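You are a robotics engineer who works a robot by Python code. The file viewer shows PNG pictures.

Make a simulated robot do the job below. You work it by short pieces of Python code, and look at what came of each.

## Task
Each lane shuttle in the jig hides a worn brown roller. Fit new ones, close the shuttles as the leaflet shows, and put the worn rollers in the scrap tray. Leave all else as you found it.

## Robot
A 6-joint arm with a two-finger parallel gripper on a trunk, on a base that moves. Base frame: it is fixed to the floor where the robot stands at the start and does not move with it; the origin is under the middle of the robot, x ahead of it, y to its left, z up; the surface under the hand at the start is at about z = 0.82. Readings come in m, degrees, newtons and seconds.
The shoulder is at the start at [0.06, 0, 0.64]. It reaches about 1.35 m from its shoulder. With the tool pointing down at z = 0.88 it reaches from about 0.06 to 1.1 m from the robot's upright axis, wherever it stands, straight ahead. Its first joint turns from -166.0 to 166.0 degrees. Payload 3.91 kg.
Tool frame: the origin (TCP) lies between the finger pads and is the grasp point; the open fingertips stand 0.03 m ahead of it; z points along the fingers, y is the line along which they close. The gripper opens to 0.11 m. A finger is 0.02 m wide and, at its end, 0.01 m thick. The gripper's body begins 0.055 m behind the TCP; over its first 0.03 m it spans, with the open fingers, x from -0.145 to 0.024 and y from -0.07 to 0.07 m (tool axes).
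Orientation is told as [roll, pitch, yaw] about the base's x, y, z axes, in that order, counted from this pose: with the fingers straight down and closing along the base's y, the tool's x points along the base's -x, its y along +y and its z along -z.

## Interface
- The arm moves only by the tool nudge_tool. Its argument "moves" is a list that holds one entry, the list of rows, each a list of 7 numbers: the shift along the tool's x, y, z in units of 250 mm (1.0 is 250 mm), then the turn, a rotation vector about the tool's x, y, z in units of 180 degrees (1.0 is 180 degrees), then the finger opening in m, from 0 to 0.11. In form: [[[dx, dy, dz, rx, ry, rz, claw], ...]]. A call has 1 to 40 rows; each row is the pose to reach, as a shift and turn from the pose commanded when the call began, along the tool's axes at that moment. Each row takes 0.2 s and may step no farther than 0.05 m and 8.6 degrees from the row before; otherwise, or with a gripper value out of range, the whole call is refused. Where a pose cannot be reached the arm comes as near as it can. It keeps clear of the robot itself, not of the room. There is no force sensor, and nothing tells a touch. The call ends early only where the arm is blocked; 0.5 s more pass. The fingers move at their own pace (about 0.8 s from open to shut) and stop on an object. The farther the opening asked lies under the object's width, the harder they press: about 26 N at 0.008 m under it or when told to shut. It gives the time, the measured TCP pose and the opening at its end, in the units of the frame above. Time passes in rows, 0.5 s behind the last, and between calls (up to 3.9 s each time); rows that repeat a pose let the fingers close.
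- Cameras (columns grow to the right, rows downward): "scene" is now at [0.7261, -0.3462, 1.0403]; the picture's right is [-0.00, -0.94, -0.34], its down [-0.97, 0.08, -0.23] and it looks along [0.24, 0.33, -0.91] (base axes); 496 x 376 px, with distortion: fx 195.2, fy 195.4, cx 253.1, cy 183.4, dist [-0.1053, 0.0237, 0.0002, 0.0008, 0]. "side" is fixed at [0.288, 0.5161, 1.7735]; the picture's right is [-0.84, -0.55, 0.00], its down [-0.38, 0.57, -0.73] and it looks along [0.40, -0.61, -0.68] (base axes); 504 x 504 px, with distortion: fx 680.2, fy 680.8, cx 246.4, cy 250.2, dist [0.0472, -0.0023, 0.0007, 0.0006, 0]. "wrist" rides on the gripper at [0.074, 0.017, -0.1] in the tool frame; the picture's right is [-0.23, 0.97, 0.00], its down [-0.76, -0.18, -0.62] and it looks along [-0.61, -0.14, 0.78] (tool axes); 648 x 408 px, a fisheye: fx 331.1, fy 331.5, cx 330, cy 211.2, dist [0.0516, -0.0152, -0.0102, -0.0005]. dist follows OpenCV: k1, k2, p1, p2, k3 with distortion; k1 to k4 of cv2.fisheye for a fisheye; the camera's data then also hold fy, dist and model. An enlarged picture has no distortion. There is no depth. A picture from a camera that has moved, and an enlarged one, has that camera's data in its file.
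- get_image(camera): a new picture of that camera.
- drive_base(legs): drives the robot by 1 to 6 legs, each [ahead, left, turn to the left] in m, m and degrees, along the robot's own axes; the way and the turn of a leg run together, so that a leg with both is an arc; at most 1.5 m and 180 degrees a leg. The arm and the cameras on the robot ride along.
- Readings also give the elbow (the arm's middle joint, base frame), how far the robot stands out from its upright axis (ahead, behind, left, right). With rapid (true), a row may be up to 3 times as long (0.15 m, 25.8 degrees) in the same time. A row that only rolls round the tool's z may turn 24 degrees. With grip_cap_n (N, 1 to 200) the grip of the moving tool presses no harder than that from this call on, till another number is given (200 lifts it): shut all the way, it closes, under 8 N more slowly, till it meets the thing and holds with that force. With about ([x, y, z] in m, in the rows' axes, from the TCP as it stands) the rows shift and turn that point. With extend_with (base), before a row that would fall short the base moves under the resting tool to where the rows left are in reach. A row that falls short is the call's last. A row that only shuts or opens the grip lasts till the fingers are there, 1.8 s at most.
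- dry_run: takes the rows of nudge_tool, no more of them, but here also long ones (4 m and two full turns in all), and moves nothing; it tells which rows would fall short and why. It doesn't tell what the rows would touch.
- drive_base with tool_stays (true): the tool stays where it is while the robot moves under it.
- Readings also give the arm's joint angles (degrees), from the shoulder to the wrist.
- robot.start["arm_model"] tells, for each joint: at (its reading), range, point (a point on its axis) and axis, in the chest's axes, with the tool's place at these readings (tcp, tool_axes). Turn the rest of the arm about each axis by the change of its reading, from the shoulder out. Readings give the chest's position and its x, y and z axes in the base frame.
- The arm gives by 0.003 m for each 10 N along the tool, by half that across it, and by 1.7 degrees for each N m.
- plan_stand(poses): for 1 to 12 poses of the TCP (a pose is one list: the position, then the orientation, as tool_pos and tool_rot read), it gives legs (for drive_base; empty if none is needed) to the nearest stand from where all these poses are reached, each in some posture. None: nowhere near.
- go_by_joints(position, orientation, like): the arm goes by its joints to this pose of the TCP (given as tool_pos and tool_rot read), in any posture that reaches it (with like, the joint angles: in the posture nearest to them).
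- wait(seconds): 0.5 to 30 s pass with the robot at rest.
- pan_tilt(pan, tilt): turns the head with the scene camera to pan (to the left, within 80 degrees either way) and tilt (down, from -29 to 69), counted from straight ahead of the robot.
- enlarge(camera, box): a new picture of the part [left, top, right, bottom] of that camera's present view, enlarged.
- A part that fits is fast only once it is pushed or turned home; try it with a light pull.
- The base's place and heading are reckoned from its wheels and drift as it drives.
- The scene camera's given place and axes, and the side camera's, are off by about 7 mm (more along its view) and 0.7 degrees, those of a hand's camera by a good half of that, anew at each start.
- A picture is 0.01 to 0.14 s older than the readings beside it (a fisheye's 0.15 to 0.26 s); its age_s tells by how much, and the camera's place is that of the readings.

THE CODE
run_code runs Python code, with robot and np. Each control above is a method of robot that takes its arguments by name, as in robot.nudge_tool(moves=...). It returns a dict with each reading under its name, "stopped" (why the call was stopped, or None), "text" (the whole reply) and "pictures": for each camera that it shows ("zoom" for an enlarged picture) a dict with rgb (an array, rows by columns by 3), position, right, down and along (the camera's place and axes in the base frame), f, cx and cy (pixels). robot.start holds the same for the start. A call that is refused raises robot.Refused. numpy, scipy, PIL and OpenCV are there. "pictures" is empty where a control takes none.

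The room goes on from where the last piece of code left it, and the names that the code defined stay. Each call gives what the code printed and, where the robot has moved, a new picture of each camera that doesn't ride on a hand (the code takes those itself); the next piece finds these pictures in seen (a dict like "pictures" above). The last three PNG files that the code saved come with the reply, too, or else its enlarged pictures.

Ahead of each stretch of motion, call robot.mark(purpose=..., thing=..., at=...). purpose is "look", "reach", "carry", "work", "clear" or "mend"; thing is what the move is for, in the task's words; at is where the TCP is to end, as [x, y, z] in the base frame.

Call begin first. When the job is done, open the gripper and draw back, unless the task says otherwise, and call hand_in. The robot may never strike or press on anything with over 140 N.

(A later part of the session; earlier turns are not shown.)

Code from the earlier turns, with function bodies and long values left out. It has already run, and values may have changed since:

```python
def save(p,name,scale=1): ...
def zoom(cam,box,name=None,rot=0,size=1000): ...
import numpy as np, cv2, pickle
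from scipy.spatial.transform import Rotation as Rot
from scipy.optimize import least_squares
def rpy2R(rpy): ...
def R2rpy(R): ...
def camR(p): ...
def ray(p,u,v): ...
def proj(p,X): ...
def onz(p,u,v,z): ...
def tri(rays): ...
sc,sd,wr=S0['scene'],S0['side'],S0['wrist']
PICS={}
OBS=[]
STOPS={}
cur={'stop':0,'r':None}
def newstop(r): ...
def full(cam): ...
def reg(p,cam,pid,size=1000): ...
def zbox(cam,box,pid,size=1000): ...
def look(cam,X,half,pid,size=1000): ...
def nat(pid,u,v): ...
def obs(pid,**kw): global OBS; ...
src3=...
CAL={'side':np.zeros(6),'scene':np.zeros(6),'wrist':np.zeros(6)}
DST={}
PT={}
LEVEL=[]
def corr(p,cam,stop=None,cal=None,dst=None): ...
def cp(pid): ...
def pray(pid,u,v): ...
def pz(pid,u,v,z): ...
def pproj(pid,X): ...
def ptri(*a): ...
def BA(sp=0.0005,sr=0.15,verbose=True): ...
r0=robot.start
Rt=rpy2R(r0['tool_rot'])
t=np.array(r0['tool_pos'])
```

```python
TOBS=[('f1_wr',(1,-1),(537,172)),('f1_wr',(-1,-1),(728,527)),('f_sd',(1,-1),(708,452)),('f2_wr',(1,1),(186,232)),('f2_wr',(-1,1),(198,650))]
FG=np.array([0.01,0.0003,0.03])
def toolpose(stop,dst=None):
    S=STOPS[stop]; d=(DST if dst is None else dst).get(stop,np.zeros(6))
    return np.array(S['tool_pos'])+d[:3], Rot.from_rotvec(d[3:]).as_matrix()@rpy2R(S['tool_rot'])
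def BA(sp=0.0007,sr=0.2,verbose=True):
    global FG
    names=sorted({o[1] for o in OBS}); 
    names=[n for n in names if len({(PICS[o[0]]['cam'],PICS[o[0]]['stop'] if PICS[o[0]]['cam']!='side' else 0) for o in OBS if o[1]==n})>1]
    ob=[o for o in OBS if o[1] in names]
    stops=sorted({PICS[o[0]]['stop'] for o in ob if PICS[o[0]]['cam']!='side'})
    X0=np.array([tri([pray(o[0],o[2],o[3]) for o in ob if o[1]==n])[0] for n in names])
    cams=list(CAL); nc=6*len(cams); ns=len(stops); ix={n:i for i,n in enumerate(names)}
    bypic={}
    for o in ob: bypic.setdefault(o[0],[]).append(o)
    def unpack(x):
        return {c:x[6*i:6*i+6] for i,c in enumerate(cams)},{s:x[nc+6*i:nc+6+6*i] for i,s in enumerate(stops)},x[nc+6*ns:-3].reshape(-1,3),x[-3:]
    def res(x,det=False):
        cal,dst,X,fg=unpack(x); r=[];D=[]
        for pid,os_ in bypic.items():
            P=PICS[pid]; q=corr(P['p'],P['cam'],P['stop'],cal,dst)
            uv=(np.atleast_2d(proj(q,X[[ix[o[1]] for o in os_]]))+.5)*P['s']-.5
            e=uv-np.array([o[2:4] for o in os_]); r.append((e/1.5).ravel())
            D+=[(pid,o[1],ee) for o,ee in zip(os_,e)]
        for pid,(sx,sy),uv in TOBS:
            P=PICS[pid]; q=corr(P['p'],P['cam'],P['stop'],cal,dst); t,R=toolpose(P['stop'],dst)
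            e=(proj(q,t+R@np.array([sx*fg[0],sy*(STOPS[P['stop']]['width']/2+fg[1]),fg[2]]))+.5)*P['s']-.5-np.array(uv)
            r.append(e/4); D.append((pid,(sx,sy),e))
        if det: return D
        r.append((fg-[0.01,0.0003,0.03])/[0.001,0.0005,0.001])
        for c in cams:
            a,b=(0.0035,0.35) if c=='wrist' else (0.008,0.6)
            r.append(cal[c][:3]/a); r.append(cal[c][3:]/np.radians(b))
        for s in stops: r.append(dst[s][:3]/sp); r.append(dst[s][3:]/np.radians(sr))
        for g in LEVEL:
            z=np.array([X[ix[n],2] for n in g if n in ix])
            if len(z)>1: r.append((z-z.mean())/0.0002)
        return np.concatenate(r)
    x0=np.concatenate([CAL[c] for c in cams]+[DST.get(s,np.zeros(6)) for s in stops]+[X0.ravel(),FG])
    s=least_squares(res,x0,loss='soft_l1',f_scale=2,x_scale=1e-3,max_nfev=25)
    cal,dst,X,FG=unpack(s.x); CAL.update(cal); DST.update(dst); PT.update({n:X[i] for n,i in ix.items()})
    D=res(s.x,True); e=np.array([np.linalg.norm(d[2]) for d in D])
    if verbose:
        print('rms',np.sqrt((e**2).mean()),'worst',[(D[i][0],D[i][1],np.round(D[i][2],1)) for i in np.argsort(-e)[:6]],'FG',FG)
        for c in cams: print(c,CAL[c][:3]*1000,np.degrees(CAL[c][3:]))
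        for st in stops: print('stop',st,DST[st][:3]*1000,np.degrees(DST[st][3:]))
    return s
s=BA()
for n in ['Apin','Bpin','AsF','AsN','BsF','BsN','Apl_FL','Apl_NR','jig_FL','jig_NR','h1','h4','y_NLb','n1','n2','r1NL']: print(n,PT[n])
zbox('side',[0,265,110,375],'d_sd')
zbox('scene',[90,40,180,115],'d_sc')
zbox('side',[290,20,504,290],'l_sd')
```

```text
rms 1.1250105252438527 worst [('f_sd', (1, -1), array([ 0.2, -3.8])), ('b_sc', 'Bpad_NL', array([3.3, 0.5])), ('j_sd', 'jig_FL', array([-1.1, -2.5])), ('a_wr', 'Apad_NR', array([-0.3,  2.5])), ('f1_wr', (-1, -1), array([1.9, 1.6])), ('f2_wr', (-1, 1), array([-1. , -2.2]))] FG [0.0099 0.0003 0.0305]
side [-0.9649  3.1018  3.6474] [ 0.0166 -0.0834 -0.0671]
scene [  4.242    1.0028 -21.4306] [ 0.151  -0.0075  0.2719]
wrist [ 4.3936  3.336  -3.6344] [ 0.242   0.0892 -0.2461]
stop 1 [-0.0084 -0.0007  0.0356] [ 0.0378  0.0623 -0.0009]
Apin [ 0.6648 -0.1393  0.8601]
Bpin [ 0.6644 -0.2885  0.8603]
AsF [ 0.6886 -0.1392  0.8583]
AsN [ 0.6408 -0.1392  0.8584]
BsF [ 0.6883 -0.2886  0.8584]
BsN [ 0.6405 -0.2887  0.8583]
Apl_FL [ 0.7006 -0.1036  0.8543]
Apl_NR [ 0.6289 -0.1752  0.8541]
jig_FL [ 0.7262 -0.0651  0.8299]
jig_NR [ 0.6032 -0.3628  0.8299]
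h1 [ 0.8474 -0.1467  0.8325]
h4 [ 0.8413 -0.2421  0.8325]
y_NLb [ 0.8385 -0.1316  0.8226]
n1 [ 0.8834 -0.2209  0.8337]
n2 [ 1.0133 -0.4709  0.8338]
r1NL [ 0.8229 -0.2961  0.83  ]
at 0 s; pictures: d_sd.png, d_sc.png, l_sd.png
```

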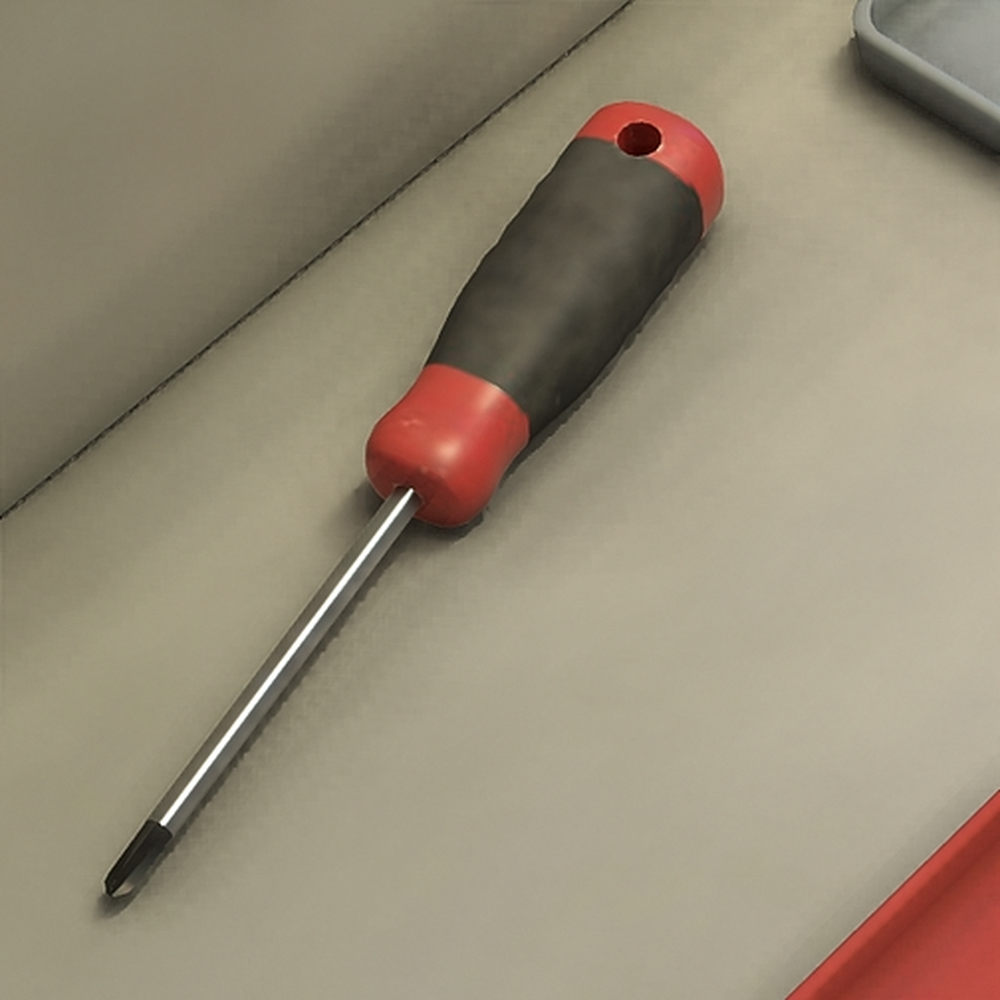

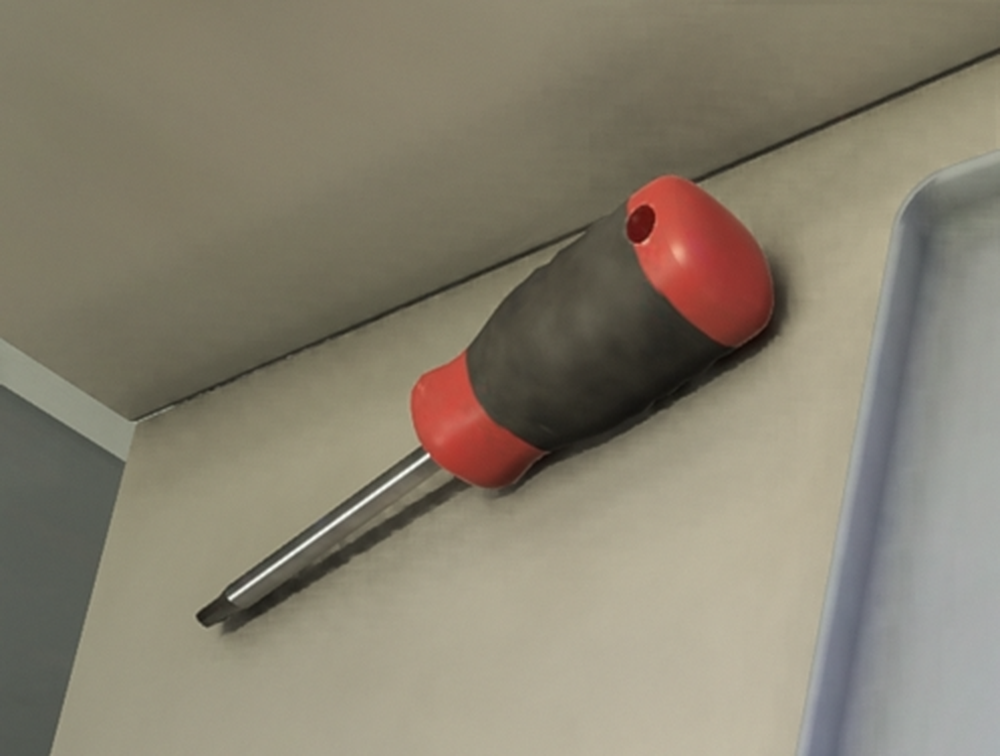

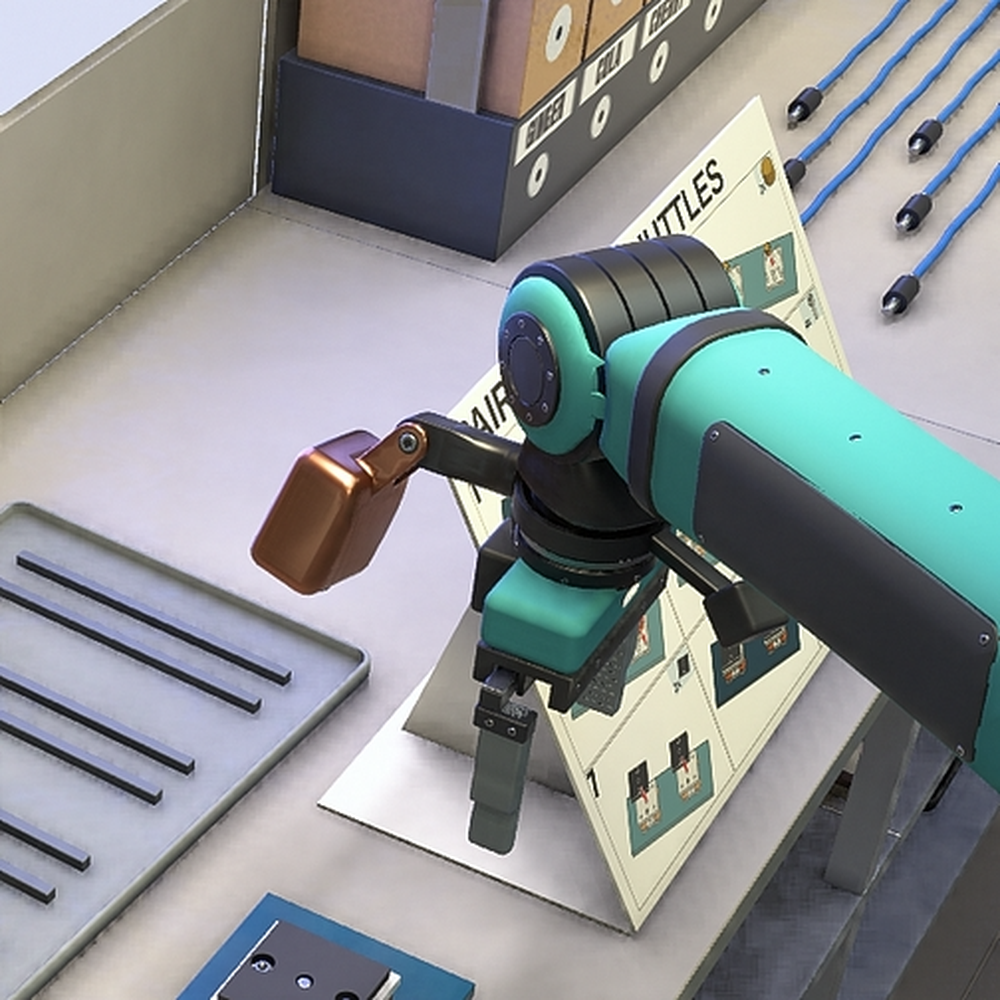

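```python
print('tip',ptri(('d_sd',111,893),('d_sc',201,622)))
print('hole',ptri(('d_sd',638,138),('d_sc',640,224)))
print('tipband',ptri(('d_sd',159,828),('d_sc',233,598)))
tip=ptri(('d_sd',111,893),('d_sc',201,622))[0]
# shaft axis from planes
def plane(pid,a,b):
    o,d1=pray(pid,*a); _,d2=pray(pid,*b); n=np.cross(d1,d2); return o,n/np.linalg.norm(n)
o1,n1=plane('d_sd',(159,828),(406,494)); o2,n2=plane('d_sc',(233,598),(430,456))
ax=np.cross(n1,n2); ax/=np.linalg.norm(ax); ax*=np.sign(ax[1]); print('axis',ax)
def along(pid,u,v,P,a):
    o,d=pray(pid,u,v); A=np.stack([a,-d],1); s=np.linalg.lstsq(A,o-P,rcond=None)[0]; return s[0],np.linalg.norm(P+a*s[0]-o-d*s[1])
for nm,uv in dict(shaft=(406,494),butt=(680,122),l1=(368,445),r1=(487,510),l2=(428,363),r2=(528,430),l3=(490,255),r3=(630,345),l4=(577,138),r4=(706,232),sl=(275,658),sr=(297,668)).items(): print(nm,along('d_sd',*uv,tip,ax))
print('wall',pz('d_sd',0,518,0.82),pz('d_sd',630,3,0.82),pz('l_sd',255,197,0.82),pz('d_sc',135,421,0.82))
print('leaflet base',pz('l_sd',637,935,0.82),pz('l_sd',318,803,0.82),pz('l_sd',830,655,0.82))
b=pz('l_sd',637,935,0.82)
o,d=pray('l_sd',447,418); print('leaflet top left',[o+d*(y-o[1])/d[1] for y in (b[1],b[1]-0.01,b[1]-0.02)])
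PICS['side0']=dict(p=sd,cam='side',stop=1,s=2.0)
print('red',[pz('side0',*uv,0.83) for uv in[(232,695),(327,752),(228,858),(130,795)]])
print('gray',[pz('side0',*uv,0.83) for uv in[(188,538),(480,310),(670,395),(393,660)]])
print('table',[pz('side0',*uv,0.82) for uv in[(0,820),(300,1005),(570,1005),(940,430)]])
for uv in [(0,442),(610,8)]:
    o,d=pray('side0',*uv); print('walltop',o+d*(1.128-o[0])/d[0])
```

```text
tip (array([1.0268, 0.1321, 0.8237]), [0.0002201643922263664, 0.00022016439222630345])
hole (array([ 1.0635, -0.0531,  0.8496]), [0.0003377422978923366, 0.0003377422978923579])
tipband (array([1.0293, 0.117 , 0.8253]), [0.00043854221436975306, 0.0004385422143697222])
axis [-0.2146  0.9751 -0.0565]
shaft (np.float64(-0.10202556898601459), np.float64(0.000214074914030107))
butt (np.float64(-0.2077039720243255), np.float64(0.00039816679050755295))
l1 (np.float64(-0.10618241025363279), np.float64(0.011980648351107464))
r1 (np.float64(-0.1089113111531611), np.float64(0.014575461485483696))
l2 (np.float64(-0.12853133976206066), np.float64(0.012218962805552059))
r2 (np.float64(-0.12868576110758004), np.float64(0.01179858386455653))
l3 (np.float64(-0.15652652259910335), np.float64(0.01529005052853907))
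r3 (np.float64(-0.157548687987726), np.float64(0.01838080485625135))
l4 (np.float64(-0.1904462728191112), np.float64(0.015468837560572933))
r4 (np.float64(-0.18941343658758433), np.float64(0.01741999177873195))
sl (np.float64(-0.05766384983454928), np.float64(0.0017180821118431807))
sr (np.float64(-0.05846122764850045), np.float64(0.002834284704711913))
wall [1.1201 0.0774 0.82  ] [ 1.1197 -0.1009  0.82  ] [ 1.1177 -1.0299  0.82  ] [1.1183 0.1968 0.82  ]
leaflet base [ 0.5512 -0.4522  0.82  ] [ 0.7433 -0.4509  0.82  ] [ 0.5518 -0.7367  0.82  ]
leaflet top left [array([ 0.6963, -0.4522,  1.0909]), array([ 0.7005, -0.4622,  1.0839]), array([ 0.7047, -0.4722,  1.0769])]
red [array([0.8978, 0.0109, 0.83  ]), array([0.7902, 0.013 , 0.83  ]), array([0.7915, 0.1353, 0.83  ]), array([0.8978, 0.1348, 0.83  ])]
gray [array([ 1.0646, -0.1133,  0.83  ]), array([ 1.0408, -0.5914,  0.83  ]), array([ 0.7761, -0.5728,  0.83  ]), array([ 0.8039, -0.0986,  0.83  ])]
table [array([0.9751, 0.2053, 0.82  ]), array([0.6712, 0.194 , 0.82  ]), array([0.5071, 0.0858, 0.82  ]), array([ 0.5108, -0.6902,  0.82  ])]
walltop [1.128  0.0093 1.0111]
walltop [ 1.128  -1.0289  1.0171]
at 0 s; pictures: none, as the robot has not moved
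```

```python
import time
robot.mark(purpose='look',thing='lane shuttles',at=[0.591,-0.3786,1.0009])
r=robot.pan_tilt(pan=0,tilt=28); print(r['text']); newstop(r)
for c in ['scene','wrist']:
    p=full(c); print({k:v for k,v in p.items() if k!='rgb'})
    Rt=rpy2R(r['tool_rot']); print(c,Rt.T@(p['position']-r['tool_pos']),Rt.T@camR(p))
zbox('side',[290,90,440,260],'l2_sd')
```

```text
clock: 1.5
tool_pos: [0.5911, -0.3785, 1.001]
tool_rot: [0.2, 0.1, 0.0]
width: 0.1099
joint angles: [35.6, 5.2, 0.0, 91.4, 0.1, 83.4, -35.6]
elbow: [0.1416, -0.0583, 1.2262]
robot x, y, heading: [0.0034, -0.0002, 0.0]
stands out: [0.703, 0.305, 0.305, 0.449]
chest position: [0.0619, -0.0011, 0.641]
chest axes: [[1.0, 0.0, -0.003], [0.0, 1.0, 0.0015], [0.003, -0.0015, 1.0]]
head pan, tilt: [0.0, 27.9]
{'position': array([ 0.6481, -0.3789,  1.0252]), 'right': array([ 0.    , -1.    , -0.0014]), 'down': array([-0.8826, -0.0007,  0.4701]), 'along': array([-0.4701,  0.0013, -0.8826]), 'f': 195.2, 'cx': 253.1, 'cy': 183.4, 'fy': 195.4, 'dist': array([-0.1053,  0.0237,  0.0002,  0.0008,  0.    ]), 'model': 'radial', 'age_s': 0.038}
scene [-0.057  -0.0003 -0.0243] [[-0.      0.8834  0.4686]
 [-1.      0.0009 -0.0018]
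 [-0.0021 -0.4686  0.8834]]
{'position': array([ 0.5169, -0.3605,  1.1019]), 'right': array([ 0.2286,  0.9735, -0.0002]), 'down': array([ 0.7625, -0.179 ,  0.6218]), 'along': array([ 0.6053, -0.1423, -0.7833]), 'f': 331.1, 'cx': 330.0, 'cy': 211.2, 'fy': 331.5, 'dist': array([ 0.0516, -0.0152, -0.0102, -0.0005]), 'model': 'fisheye', 'age_s': 0.219}
wrist [ 0.0744  0.0184 -0.1007] [[-0.2286 -0.7614 -0.6067]
 [ 0.9735 -0.1768 -0.145 ]
 [ 0.0032 -0.6238  0.7817]]
at 1 s; pictures: scene, side, l2_sd.png
```

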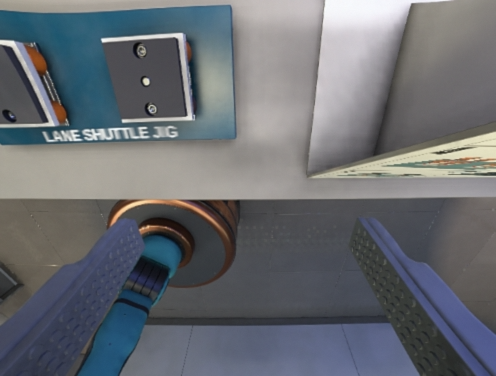

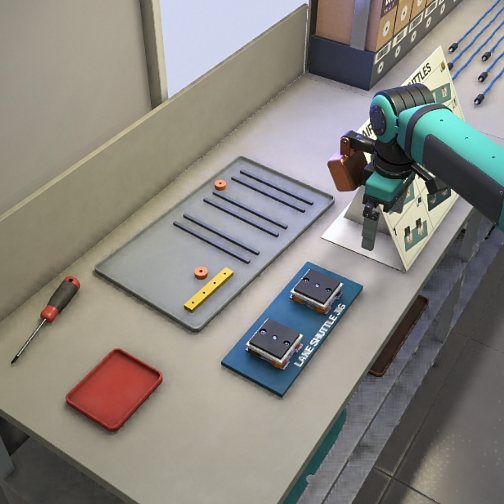

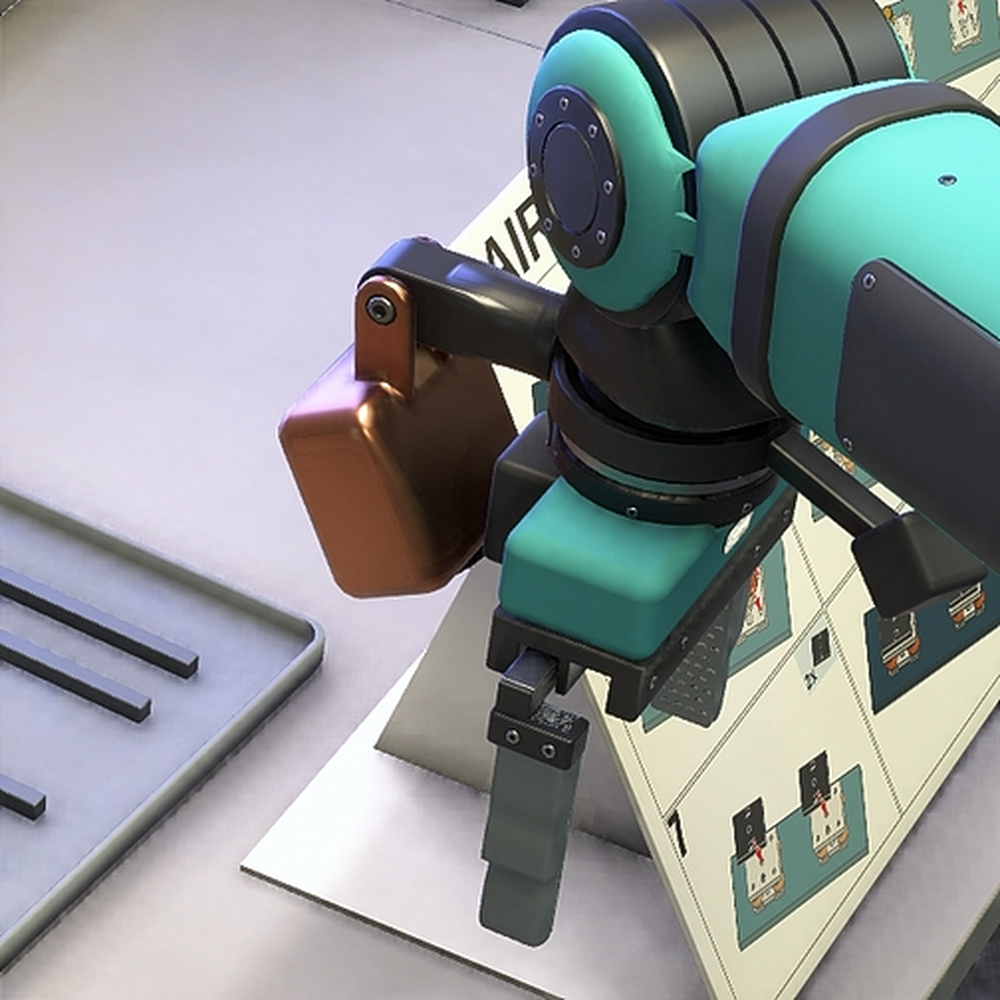

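```python
for k,P in PICS.items():
    if P['cam']=='scene': P['cam']='scene0'
CAL['scene0']=CAL['scene'].copy()
zbox('scene',[90,0,245,145],'b2_sc')
zbox('scene',[0,30,90,135],'a2_sc')
zbox('scene',[100,180,400,290],'f2_sc',1400)
```

```text
at 1 s; pictures: b2_sc.png, a2_sc.png, f2_sc.png
```

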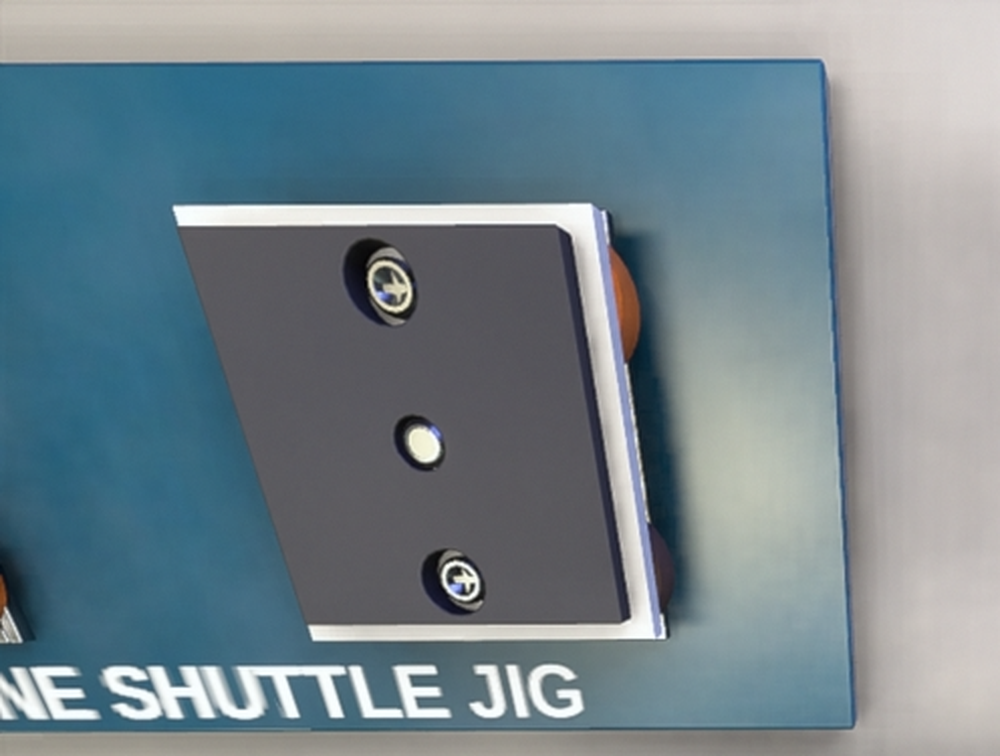

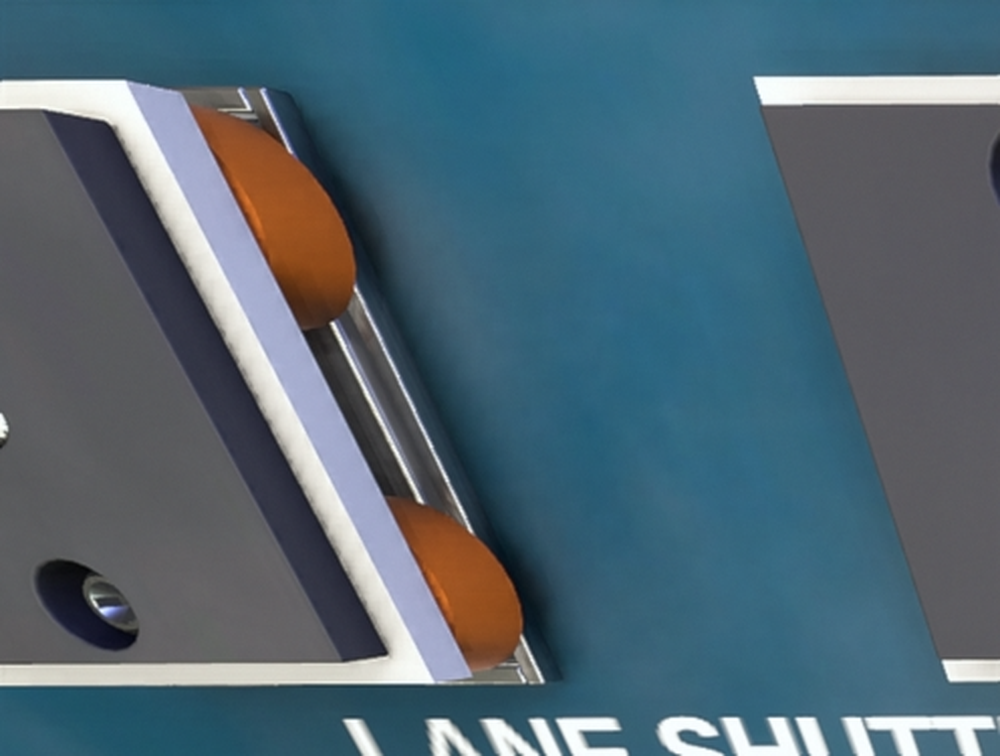

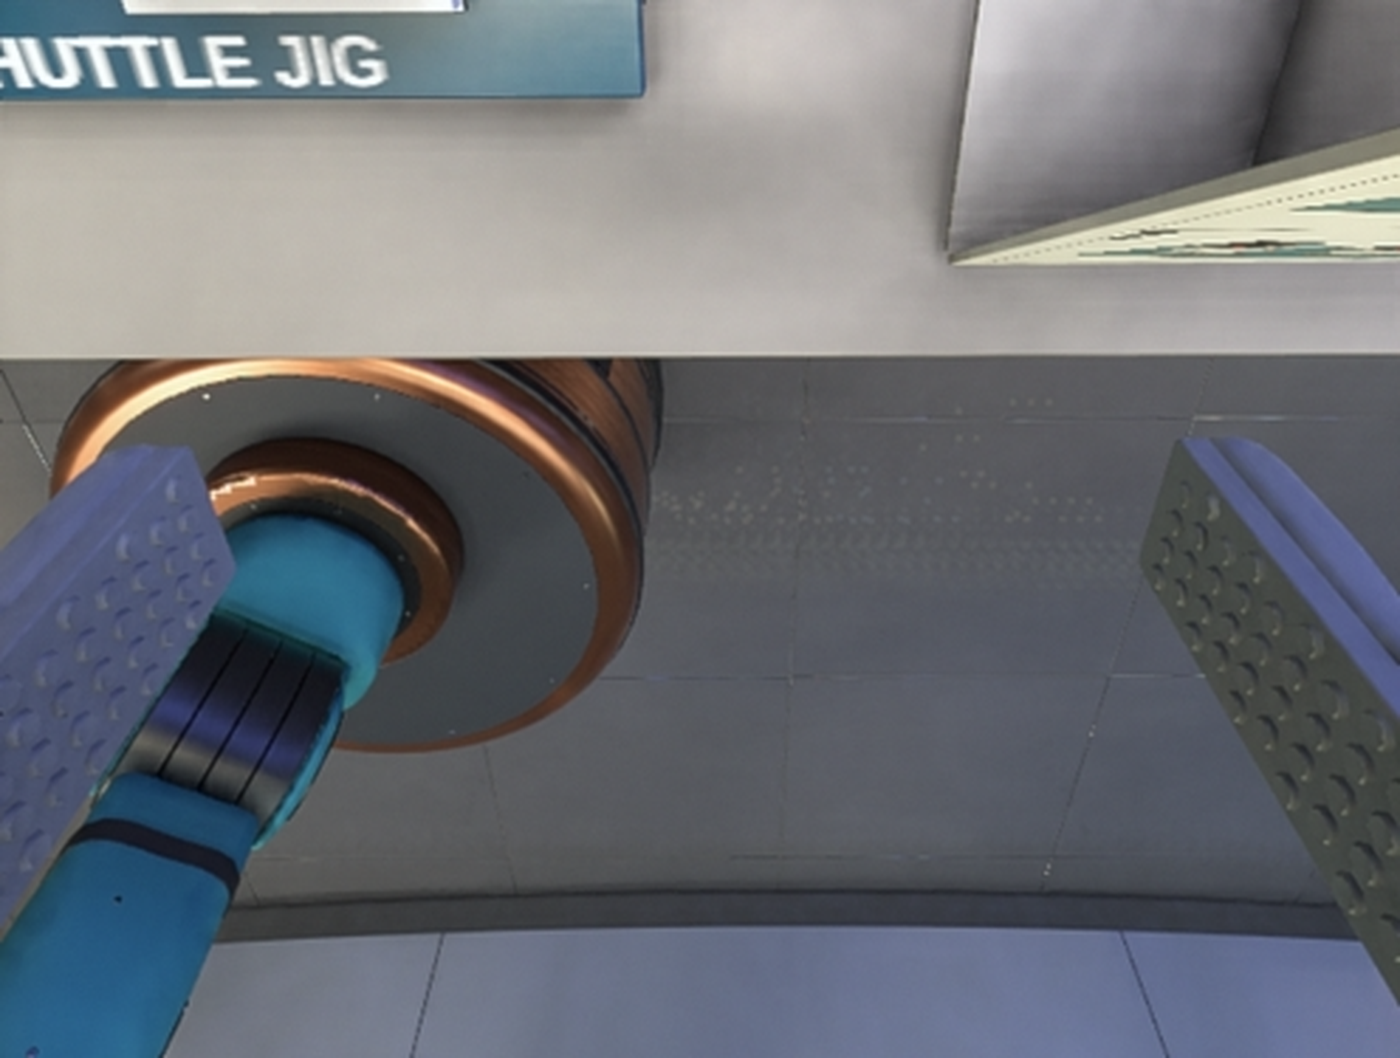

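```python
obs('b2_sc',Bpl_FL=(173,206),Bpl_FR=(591,204),Bpl_NR=(654,638),Bpl_NL=(312,640),Bpad_FR=(555,225),Bpad_NR=(619,622),Bpad_NL=(308,625),Bpin=(422,444),BsF=(389,285),BsN=(460,579),jig_FR=(822,61),jig_NR=(852,726))
obs('a2_sc',Apl_FR=(126,80),Apl_NR=(432,681),Apad_FR=(45,110),Apad_NR=(340,661),AsN=(110,603),Bpl_FL=(753,77),Bpl_NL=(948,681))
TOBS+=[('f2_sc',(-1,1),(191,446)),('f2_sc',(1,1),(237,567)),('f2_sc',(-1,-1),(1181,436)),('f2_sc',(1,-1),(1138,561))]
s=BA()
for n in ['Apin','Bpin','AsF','AsN','BsF','BsN','Apl_FL','Apl_NR','Apad_FL','jig_FL','jig_NR','h1','h4','y_NLb','n1','n2','r1NL']: print(n,PT[n])
src4=r'''
from scipy.spatial.transform import Slerp
from scipy.ndimage import gaussian_filter1d
LOG=[]
def Ry(yaw,pitch=0,roll=0): return rpy2R([roll,pitch,yaw])
def ang(Ra,Rb): return np.degrees(Rot.from_matrix(Ra.T@Rb).magnitude())
def plan(wps,start=None):
    """wps: dicts p,R,w (claw), v (m/s), wv (deg/s), blend: smooth rows through them"""
    p,R,w=start or (CMD['p'],CMD['R'],CMD['w']); dt=0.01; P=[p];Q=[Rot.from_matrix(R).as_quat()];W=[w]
    for k in wps:
        p2=np.array(k.get('p',p),float); R2=k.get('R',R); w2=k.get('w',w)
        T=max(np.linalg.norm(p2-p)/k.get('v',0.2),ang(R,R2)/k.get('wv',38),k.get('t',0),dt); n=int(np.ceil(T/dt))
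        sl=Slerp([0,1],Rot.from_matrix([R,R2])); s=np.arange(1,n+1)/n
        for si,q in zip(s,sl(s).as_quat()):
            P.append(p+(p2-p)*si); Q.append(q if q@Q[-1]>0 else -q); W.append(w+(w2-w)*si)
        p,R,w=p2,R2,w2
    A=np.hstack([P,Q,np.array(W)[:,None]]); pad=20
    A=np.vstack([np.repeat(A[:1],pad,0),A,np.repeat(A[-1:],pad,0)])
    A=gaussian_filter1d(A,10,axis=0,mode='nearest',truncate=2.0)
    n=int(np.ceil((len(A)-1)/20)); idx=np.round(np.linspace(0,len(A)-1,n+1)).astype(int)[1:]
    rows=[(A[i,:3],Rot.from_quat(A[i,3:7]).as_matrix(),float(np.clip(A[i,7],0,0.11))) for i in idx]
    rows[-1]=(p,R,w); return rows
def torows(rows):
    out=[]
    for p,R,w in rows:
        d=CMD['R'].T@(p-CMD['p'])/0.25; rv=Rot.from_matrix(CMD['R'].T@R).as_rotvec()/np.pi
        out.append([float(x) for x in (*d,*rv,w)])
    return out
def report(r):
    e=(np.array(r['tool_pos'])-CMD['p'])*1000; er=np.degrees(Rot.from_matrix(rpy2R(r['tool_rot'])@CMD['R'].T).as_rotvec())
    print('t',r['clock'],'pos',r['tool_pos'],'rot',r['tool_rot'],'w',r['width'],'J',r['joint angles'],'| err mm',np.round(e,1),'deg',np.round(er,2),'stopped',r['stopped'])
def send(rows,quiet=False,**kw):
    while rows:
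        n=len(rows) if len(rows)<=40 else int(np.ceil(len(rows)/np.ceil(len(rows)/40)))
        for i in range(n):
            if ang(CMD['R'],rows[i][1])>178: n=i; break
        part,rows=rows[:n],rows[n:]
        r=robot.nudge_tool(moves=[torows(part)],**kw)
        CMD.update(p=np.array(part[-1][0]),R=part[-1][1],w=part[-1][2]); newstop(r)
        for c,p in r['pictures'].items(): cur['full'][c]=p
        LOG.append((cur['stop'],dict(CMD),r['stopped']))
        if r['stopped']: report(r); print(r['text']); raise RuntimeError('stopped')
    if not quiet: report(r)
    return r
def go(*wps,**kw): return send(plan(wps),**kw)
def grip(w,**kw): return send([(CMD['p'],CMD['R'],w)],**kw)
def dry(rows):
    r=robot.dry_run(moves=[torows(rows)]); print(r['text']); return r
def mark(purpose,thing,at): robot.mark(purpose=purpose,thing=thing,at=[float(round(x,4)) for x in at])
'''
open('geo4.py','w').write(src4); exec(src4)
CMD=dict(p=np.array([0.591,-0.3786,1.001]),R=Ry(0),w=0.11)
rows=plan([dict(p=[0.6644,-0.2885,0.945],w=0.082)]); print(len(rows)); dry(rows)
```

```text
rms 1.2941095522090558 worst [('f2_sc', (-1, 1), array([-1.1, -3.9])), ('f2_sc', (1, 1), array([0.9, 3.9])), ('f_sd', (1, -1), array([-0.4, -3.9])), ('b_sc', 'Bpad_NL', array([3.4, 0.9])), ('f2_wr', (-1, 1), array([-1.1, -3.1])), ('f2_wr', (1, 1), array([0.9, 2.7]))] FG [0.0098 0.0003 0.0306]
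side [-0.1832  3.6633  3.8598] [ 0.0349 -0.1209 -0.0788]
scene [  3.3262  -0.1205 -22.5957] [0.4148 0.0425 0.3744]
wrist [ 4.401   3.2938 -3.3521] [ 0.272   0.0884 -0.2545]
scene0 [  4.3733   1.1824 -21.2643] [ 0.1665 -0.0136  0.2571]
stop 1 [0.0315 0.2052 0.1859] [0.0415 0.0551 0.0212]
stop 2 [-0.034  -0.204  -0.1455] [-0.0331 -0.0759 -0.0344]
Apin [ 0.6646 -0.1392  0.86  ]
Bpin [ 0.6643 -0.2884  0.8601]
AsF [ 0.6885 -0.1391  0.8583]
AsN [ 0.6407 -0.1391  0.8584]
BsF [ 0.6883 -0.2885  0.8583]
BsN [ 0.6406 -0.2886  0.8583]
Apl_FL [ 0.7004 -0.1035  0.8543]
Apl_NR [ 0.6289 -0.175   0.8542]
Apad_FL [ 0.6963 -0.1078  0.861 ]
jig_FL [ 0.7261 -0.0649  0.8298]
jig_NR [ 0.6032 -0.3627  0.8298]
h1 [ 0.8472 -0.1465  0.8326]
h4 [ 0.8412 -0.2419  0.8326]
y_NLb [ 0.8384 -0.1313  0.8226]
n1 [ 0.8833 -0.2206  0.8338]
n2 [ 1.0133 -0.4706  0.8339]
r1NL [ 0.8228 -0.2958  0.8301]
6
every row is in reach
at 1 s; pictures: scene, side
```

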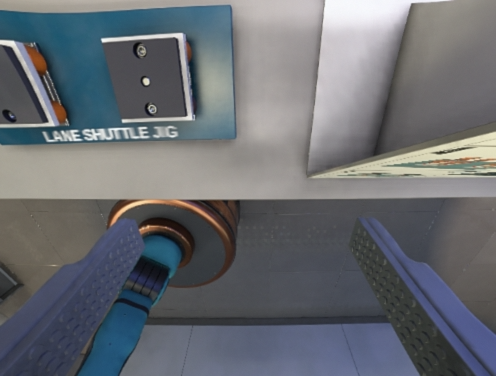

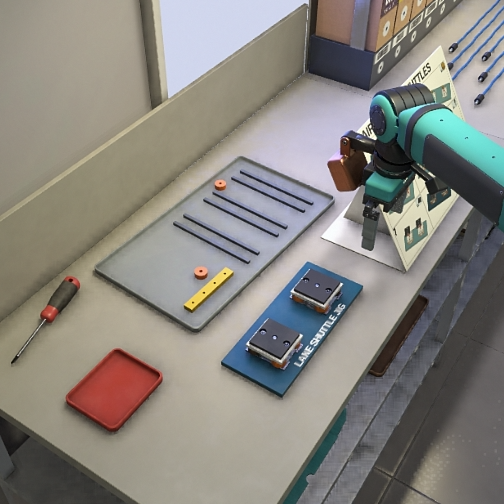

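```python
mark('reach','black pad of the right shuttle',[0.6643,-0.2885,0.886])
r=go(dict(p=[0.6643,-0.2885,0.935],w=0.082),dict(p=[0.6643,-0.2885,0.915],v=0.12))
def camtool(c):
    p=full(c); Rt=rpy2R(cur['r']['tool_rot']); print(c,p['position'],Rt.T@(p['position']-cur['r']['tool_pos']),'cmd',CMD['R'].T@(p['position']-CMD['p']),p['right'],p['along'])
camtool('scene');camtool('wrist')
look('scene',[0.6643,-0.2885,0.86],0.06,'b3_sc')
look('wrist',[0.6643,-0.2885,0.86],0.06,'b3_wr')
```

```text
t 4.2 pos [0.6642, -0.288, 0.9158] rot [0.2, 0.1, -0.1] w 0.082 J [25.6, 7.6, 0.0, 97.4, 0.1, 74.9, -25.5] | err mm [-0.1  0.5  0.8] deg [ 0.2  0.1 -0.1] stopped None
scene [ 0.7205 -0.2879  0.9405] [-0.0563  0.0003 -0.0248] cmd [-0.0562  0.0006 -0.0255] [-0.0009 -1.     -0.0008] [-0.4694  0.0012 -0.883 ]
wrist [ 0.5895 -0.2696  1.0165] [ 0.0749  0.0186 -0.1005] cmd [ 0.0748  0.0189 -0.1015] [0.2295 0.9733 0.0002] [ 0.606  -0.1427 -0.7825]
at 4 s; pictures: scene, side, b3_sc.png, b3_wr.png
```

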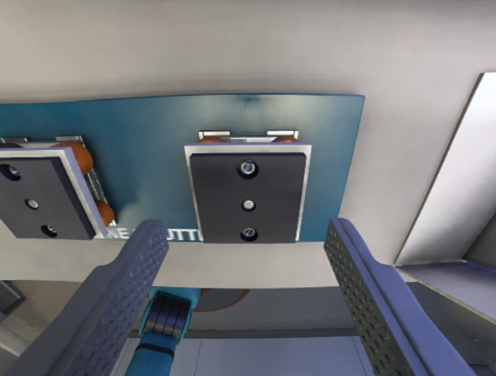

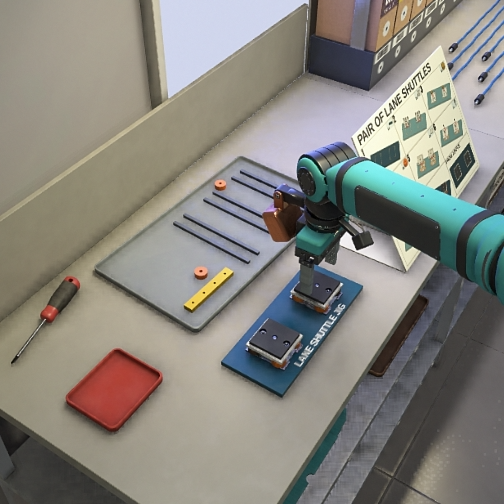

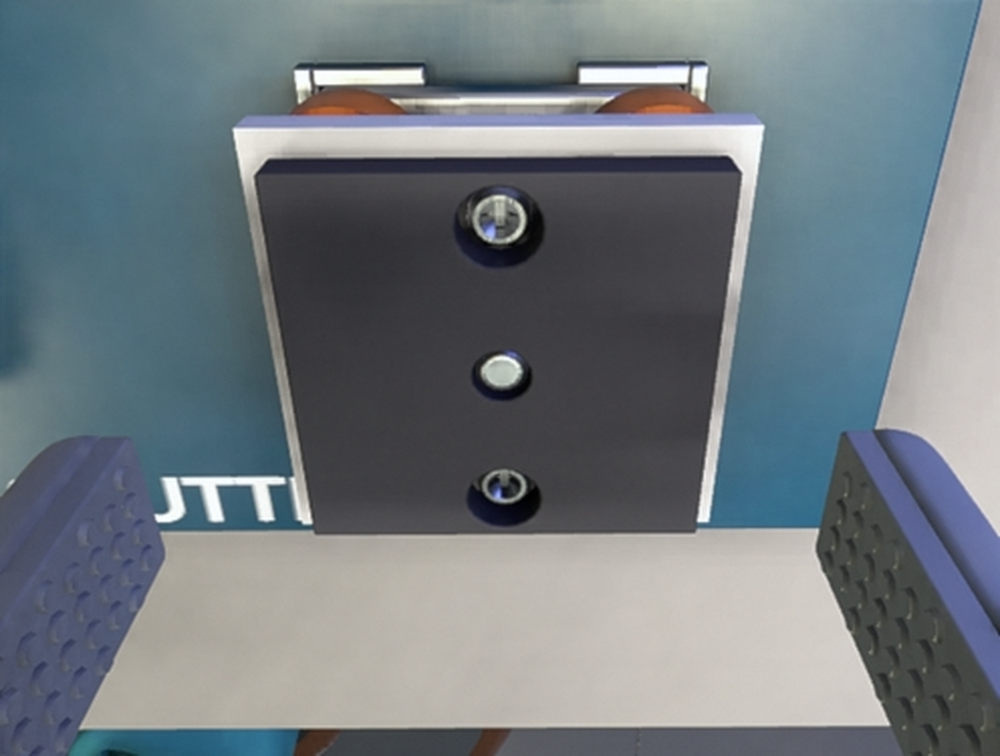

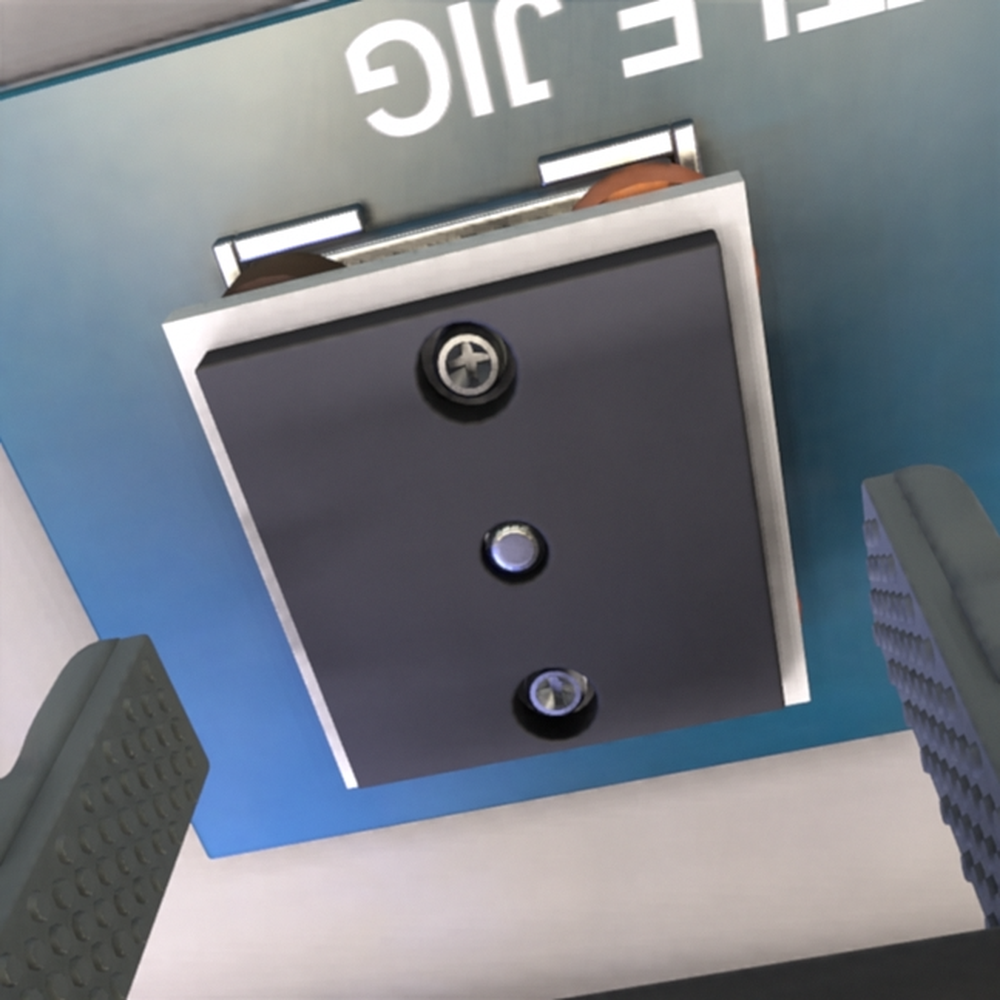

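```python
obs('b3_sc',Bpl_FL=(233,128),Bpl_FR=(765,126),Bpl_NR=(709,521),Bpl_NL=(299,524),Bpad_FL=(256,174),Bpad_FR=(742,172),Bpad_NR=(695,532),Bpad_NL=(315,533),Bpin=(501,371),BsF=(499,219),BsN=(504,486))
obs('b3_wr',Bpl_NR=(162,325),Bpl_NL=(744,182),Bpl_FL=(810,701),Bpl_FR=(347,788),Bpad_NR=(197,370),Bpad_NL=(718,242),Bpin=(513,548),BsN=(468,365),BsF=(556,692),jig_FR=(210,857))
TOBS+=[('b3_sc',(-1,1),(131,437)),('b3_sc',(1,1),(167,556)),('b3_sc',(-1,-1),(842,431)),('b3_sc',(1,-1),(815,550)),('b3_wr',(1,-1),(148,632)),('b3_wr',(-1,-1),(211,769)),('b3_wr',(1,1),(862,481))]
src5=r'''
def orth(R): U,_,Vt=np.linalg.svd(R); return U@Vt
def toolpose(stop,dst=None):
    S=STOPS[stop]; d=(DST if dst is None else dst).get(stop,DST0)
    return np.array(S['tool_pos'])+d[:3], Rot.from_rotvec(d[3:]).as_matrix()@rpy2R(S['tool_rot'])
def corr(p,cam,stop=None,cal=None,dst=None):
    c=(cal or CAL)[cam]
    if cam=='side': pos,R=p['position'],orth(camR(p))
    else:
        t,Rt=toolpose(stop,dst); pos=t+Rt@XN[cam][0]; R=Rt@XN[cam][1]
    pos=pos+R@c[:3]; R=R@Rot.from_rotvec(c[3:]).as_matrix()
    q=dict(p); q.update(position=pos,right=R[:,0],down=R[:,1],along=R[:,2]); return q
'''
open('geo5.py','w').write(src5)
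XN={}
for c,pid in [('scene0','a_sc'),('scene','b3_sc'),('wrist','b3_wr')]:
    P=PICS[pid]; S=STOPS[P['stop']]; Rt=rpy2R(S['tool_rot']); U,_,Vt=np.linalg.svd(Rt.T@camR(P['p'])); XN[c]=(Rt.T@(P['p']['position']-S['tool_pos']),U@Vt)
DST0=np.zeros(6)
exec(src5)
s=BA(sp=0.0005,sr=0.15)
for n in ['Apin','Bpin','AsF','AsN','BsF','BsN','Apl_FL','Apl_NR','Bpad_FL','Bpad_NR','jig_FL','jig_NR','h1','h4','y_NLb','n1','n2','r1NL']: print(n,PT[n])
for st in DST:
    t,R=toolpose(st); print(st,t,R2rpy(R))
```

```text
rms 1.5230625669598132 worst [('f2_sc', (1, 1), array([3.6, 4.6])), ('b3_sc', (-1, 1), array([ 4.6, -3.4])), ('f_sd', (1, -1), array([-0.2, -5.2])), ('f2_wr', (1, 1), array([3.5, 3.1])), ('f2_sc', (1, -1), array([1.6, 3.8])), ('b3_sc', (1, 1), array([3.5, 0.7]))] FG [0.0098 0.0003 0.0306]
side [-1.5368  3.8742  1.7227] [ 0.0429 -0.0914 -0.0486]
scene [  3.7034  -1.3291 -22.7547] [0.3219 0.0076 0.3542]
wrist [ 4.406   3.8906 -2.9534] [ 0.3135 -0.0285 -0.269 ]
scene0 [  4.6442   0.8275 -20.8459] [0.1377 0.0036 0.2833]
stop 1 [0.1372 0.2913 0.3853] [ 0.0692  0.0089 -0.0003]
stop 2 [ 0.1272 -0.3906 -0.2321] [-0.0509 -0.0677 -0.1182]
stop 3 [-0.2741  0.0768 -0.1189] [0.019  0.0529 0.0659]
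Apin [ 0.6652 -0.1388  0.8596]
Bpin [ 0.6648 -0.2884  0.8596]
AsF [ 0.6891 -0.1386  0.8578]
AsN [ 0.6412 -0.1386  0.8579]
BsF [ 0.6888 -0.2884  0.8578]
BsN [ 0.641  -0.2884  0.8578]
Apl_FL [ 0.7011 -0.103   0.8538]
Apl_NR [ 0.6293 -0.1746  0.8537]
Bpad_FL [ 0.6966 -0.2569  0.8605]
Bpad_NR [ 0.6332 -0.32    0.8606]
jig_FL [ 0.7268 -0.0644  0.8293]
jig_NR [ 0.6035 -0.3627  0.8293]
h1 [ 0.8482 -0.1462  0.8321]
h4 [ 0.8421 -0.2418  0.8321]
y_NLb [ 0.8393 -0.131   0.8221]
n1 [ 0.8843 -0.2205  0.8333]
n2 [ 1.0144 -0.471   0.8334]
r1NL [ 0.8236 -0.2958  0.8296]
1 [ 0.5911 -0.3783  1.0013] [ 0.2692  0.1089 -0.0002]
2 [ 0.5912 -0.3789  1.0008] [ 0.1492  0.0323 -0.1183]
3 [ 0.6639 -0.2879  0.9157] [ 0.219  0.153 -0.034]
at 4 s; pictures: none, as the robot has not moved
```

```python
POSE={}
POSE['padB']=np.array([0.6652,-0.2889,0.885])
r=go(dict(p=POSE['padB']+[0,0,0.012],w=0.076,v=0.1),dict(p=POSE['padB'],w=0.074,v=0.05))
r=grip(0.057)
mark('carry','black pad of the right shuttle',[0.95,-0.424,0.8615])
r=go(dict(p=POSE['padB']+[0,0,0.012],v=0.025))
look('side',[0.6648,-0.2884,0.85],0.06,'t1')
look('scene',[0.6643,-0.2885,0.86],0.06,'t2')
```

```text
t 5.6 pos [0.6639, -0.2884, 0.8867] rot [0.3, 0.2, 0.0] w 0.0749 J [25.6, 8.3, 0.0, 99.7, 0.1, 72.0, -25.5] | err mm [-1.3  0.5  1.7] deg [ 0.3  0.2 -0. ] stopped None
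t 6.4 pos [0.6638, -0.2884, 0.8866] rot [0.3, 0.2, -0.1] w 0.0632 J [25.6, 8.3, 0.0, 99.7, 0.1, 72.0, -25.5] | err mm [-1.4  0.5  1.6] deg [ 0.3  0.2 -0.1] stopped None
t 7.8 pos [0.6637, -0.2888, 0.8999] rot [0.3, 0.2, -0.1] w 0.0632 J [25.6, 8.0, 0.0, 98.7, 0.1, 73.3, -25.6] | err mm [-1.5  0.1  2.9] deg [ 0.3  0.2 -0.1] stopped None
at 8 s; pictures: scene, side, t1.png, t2.png
```

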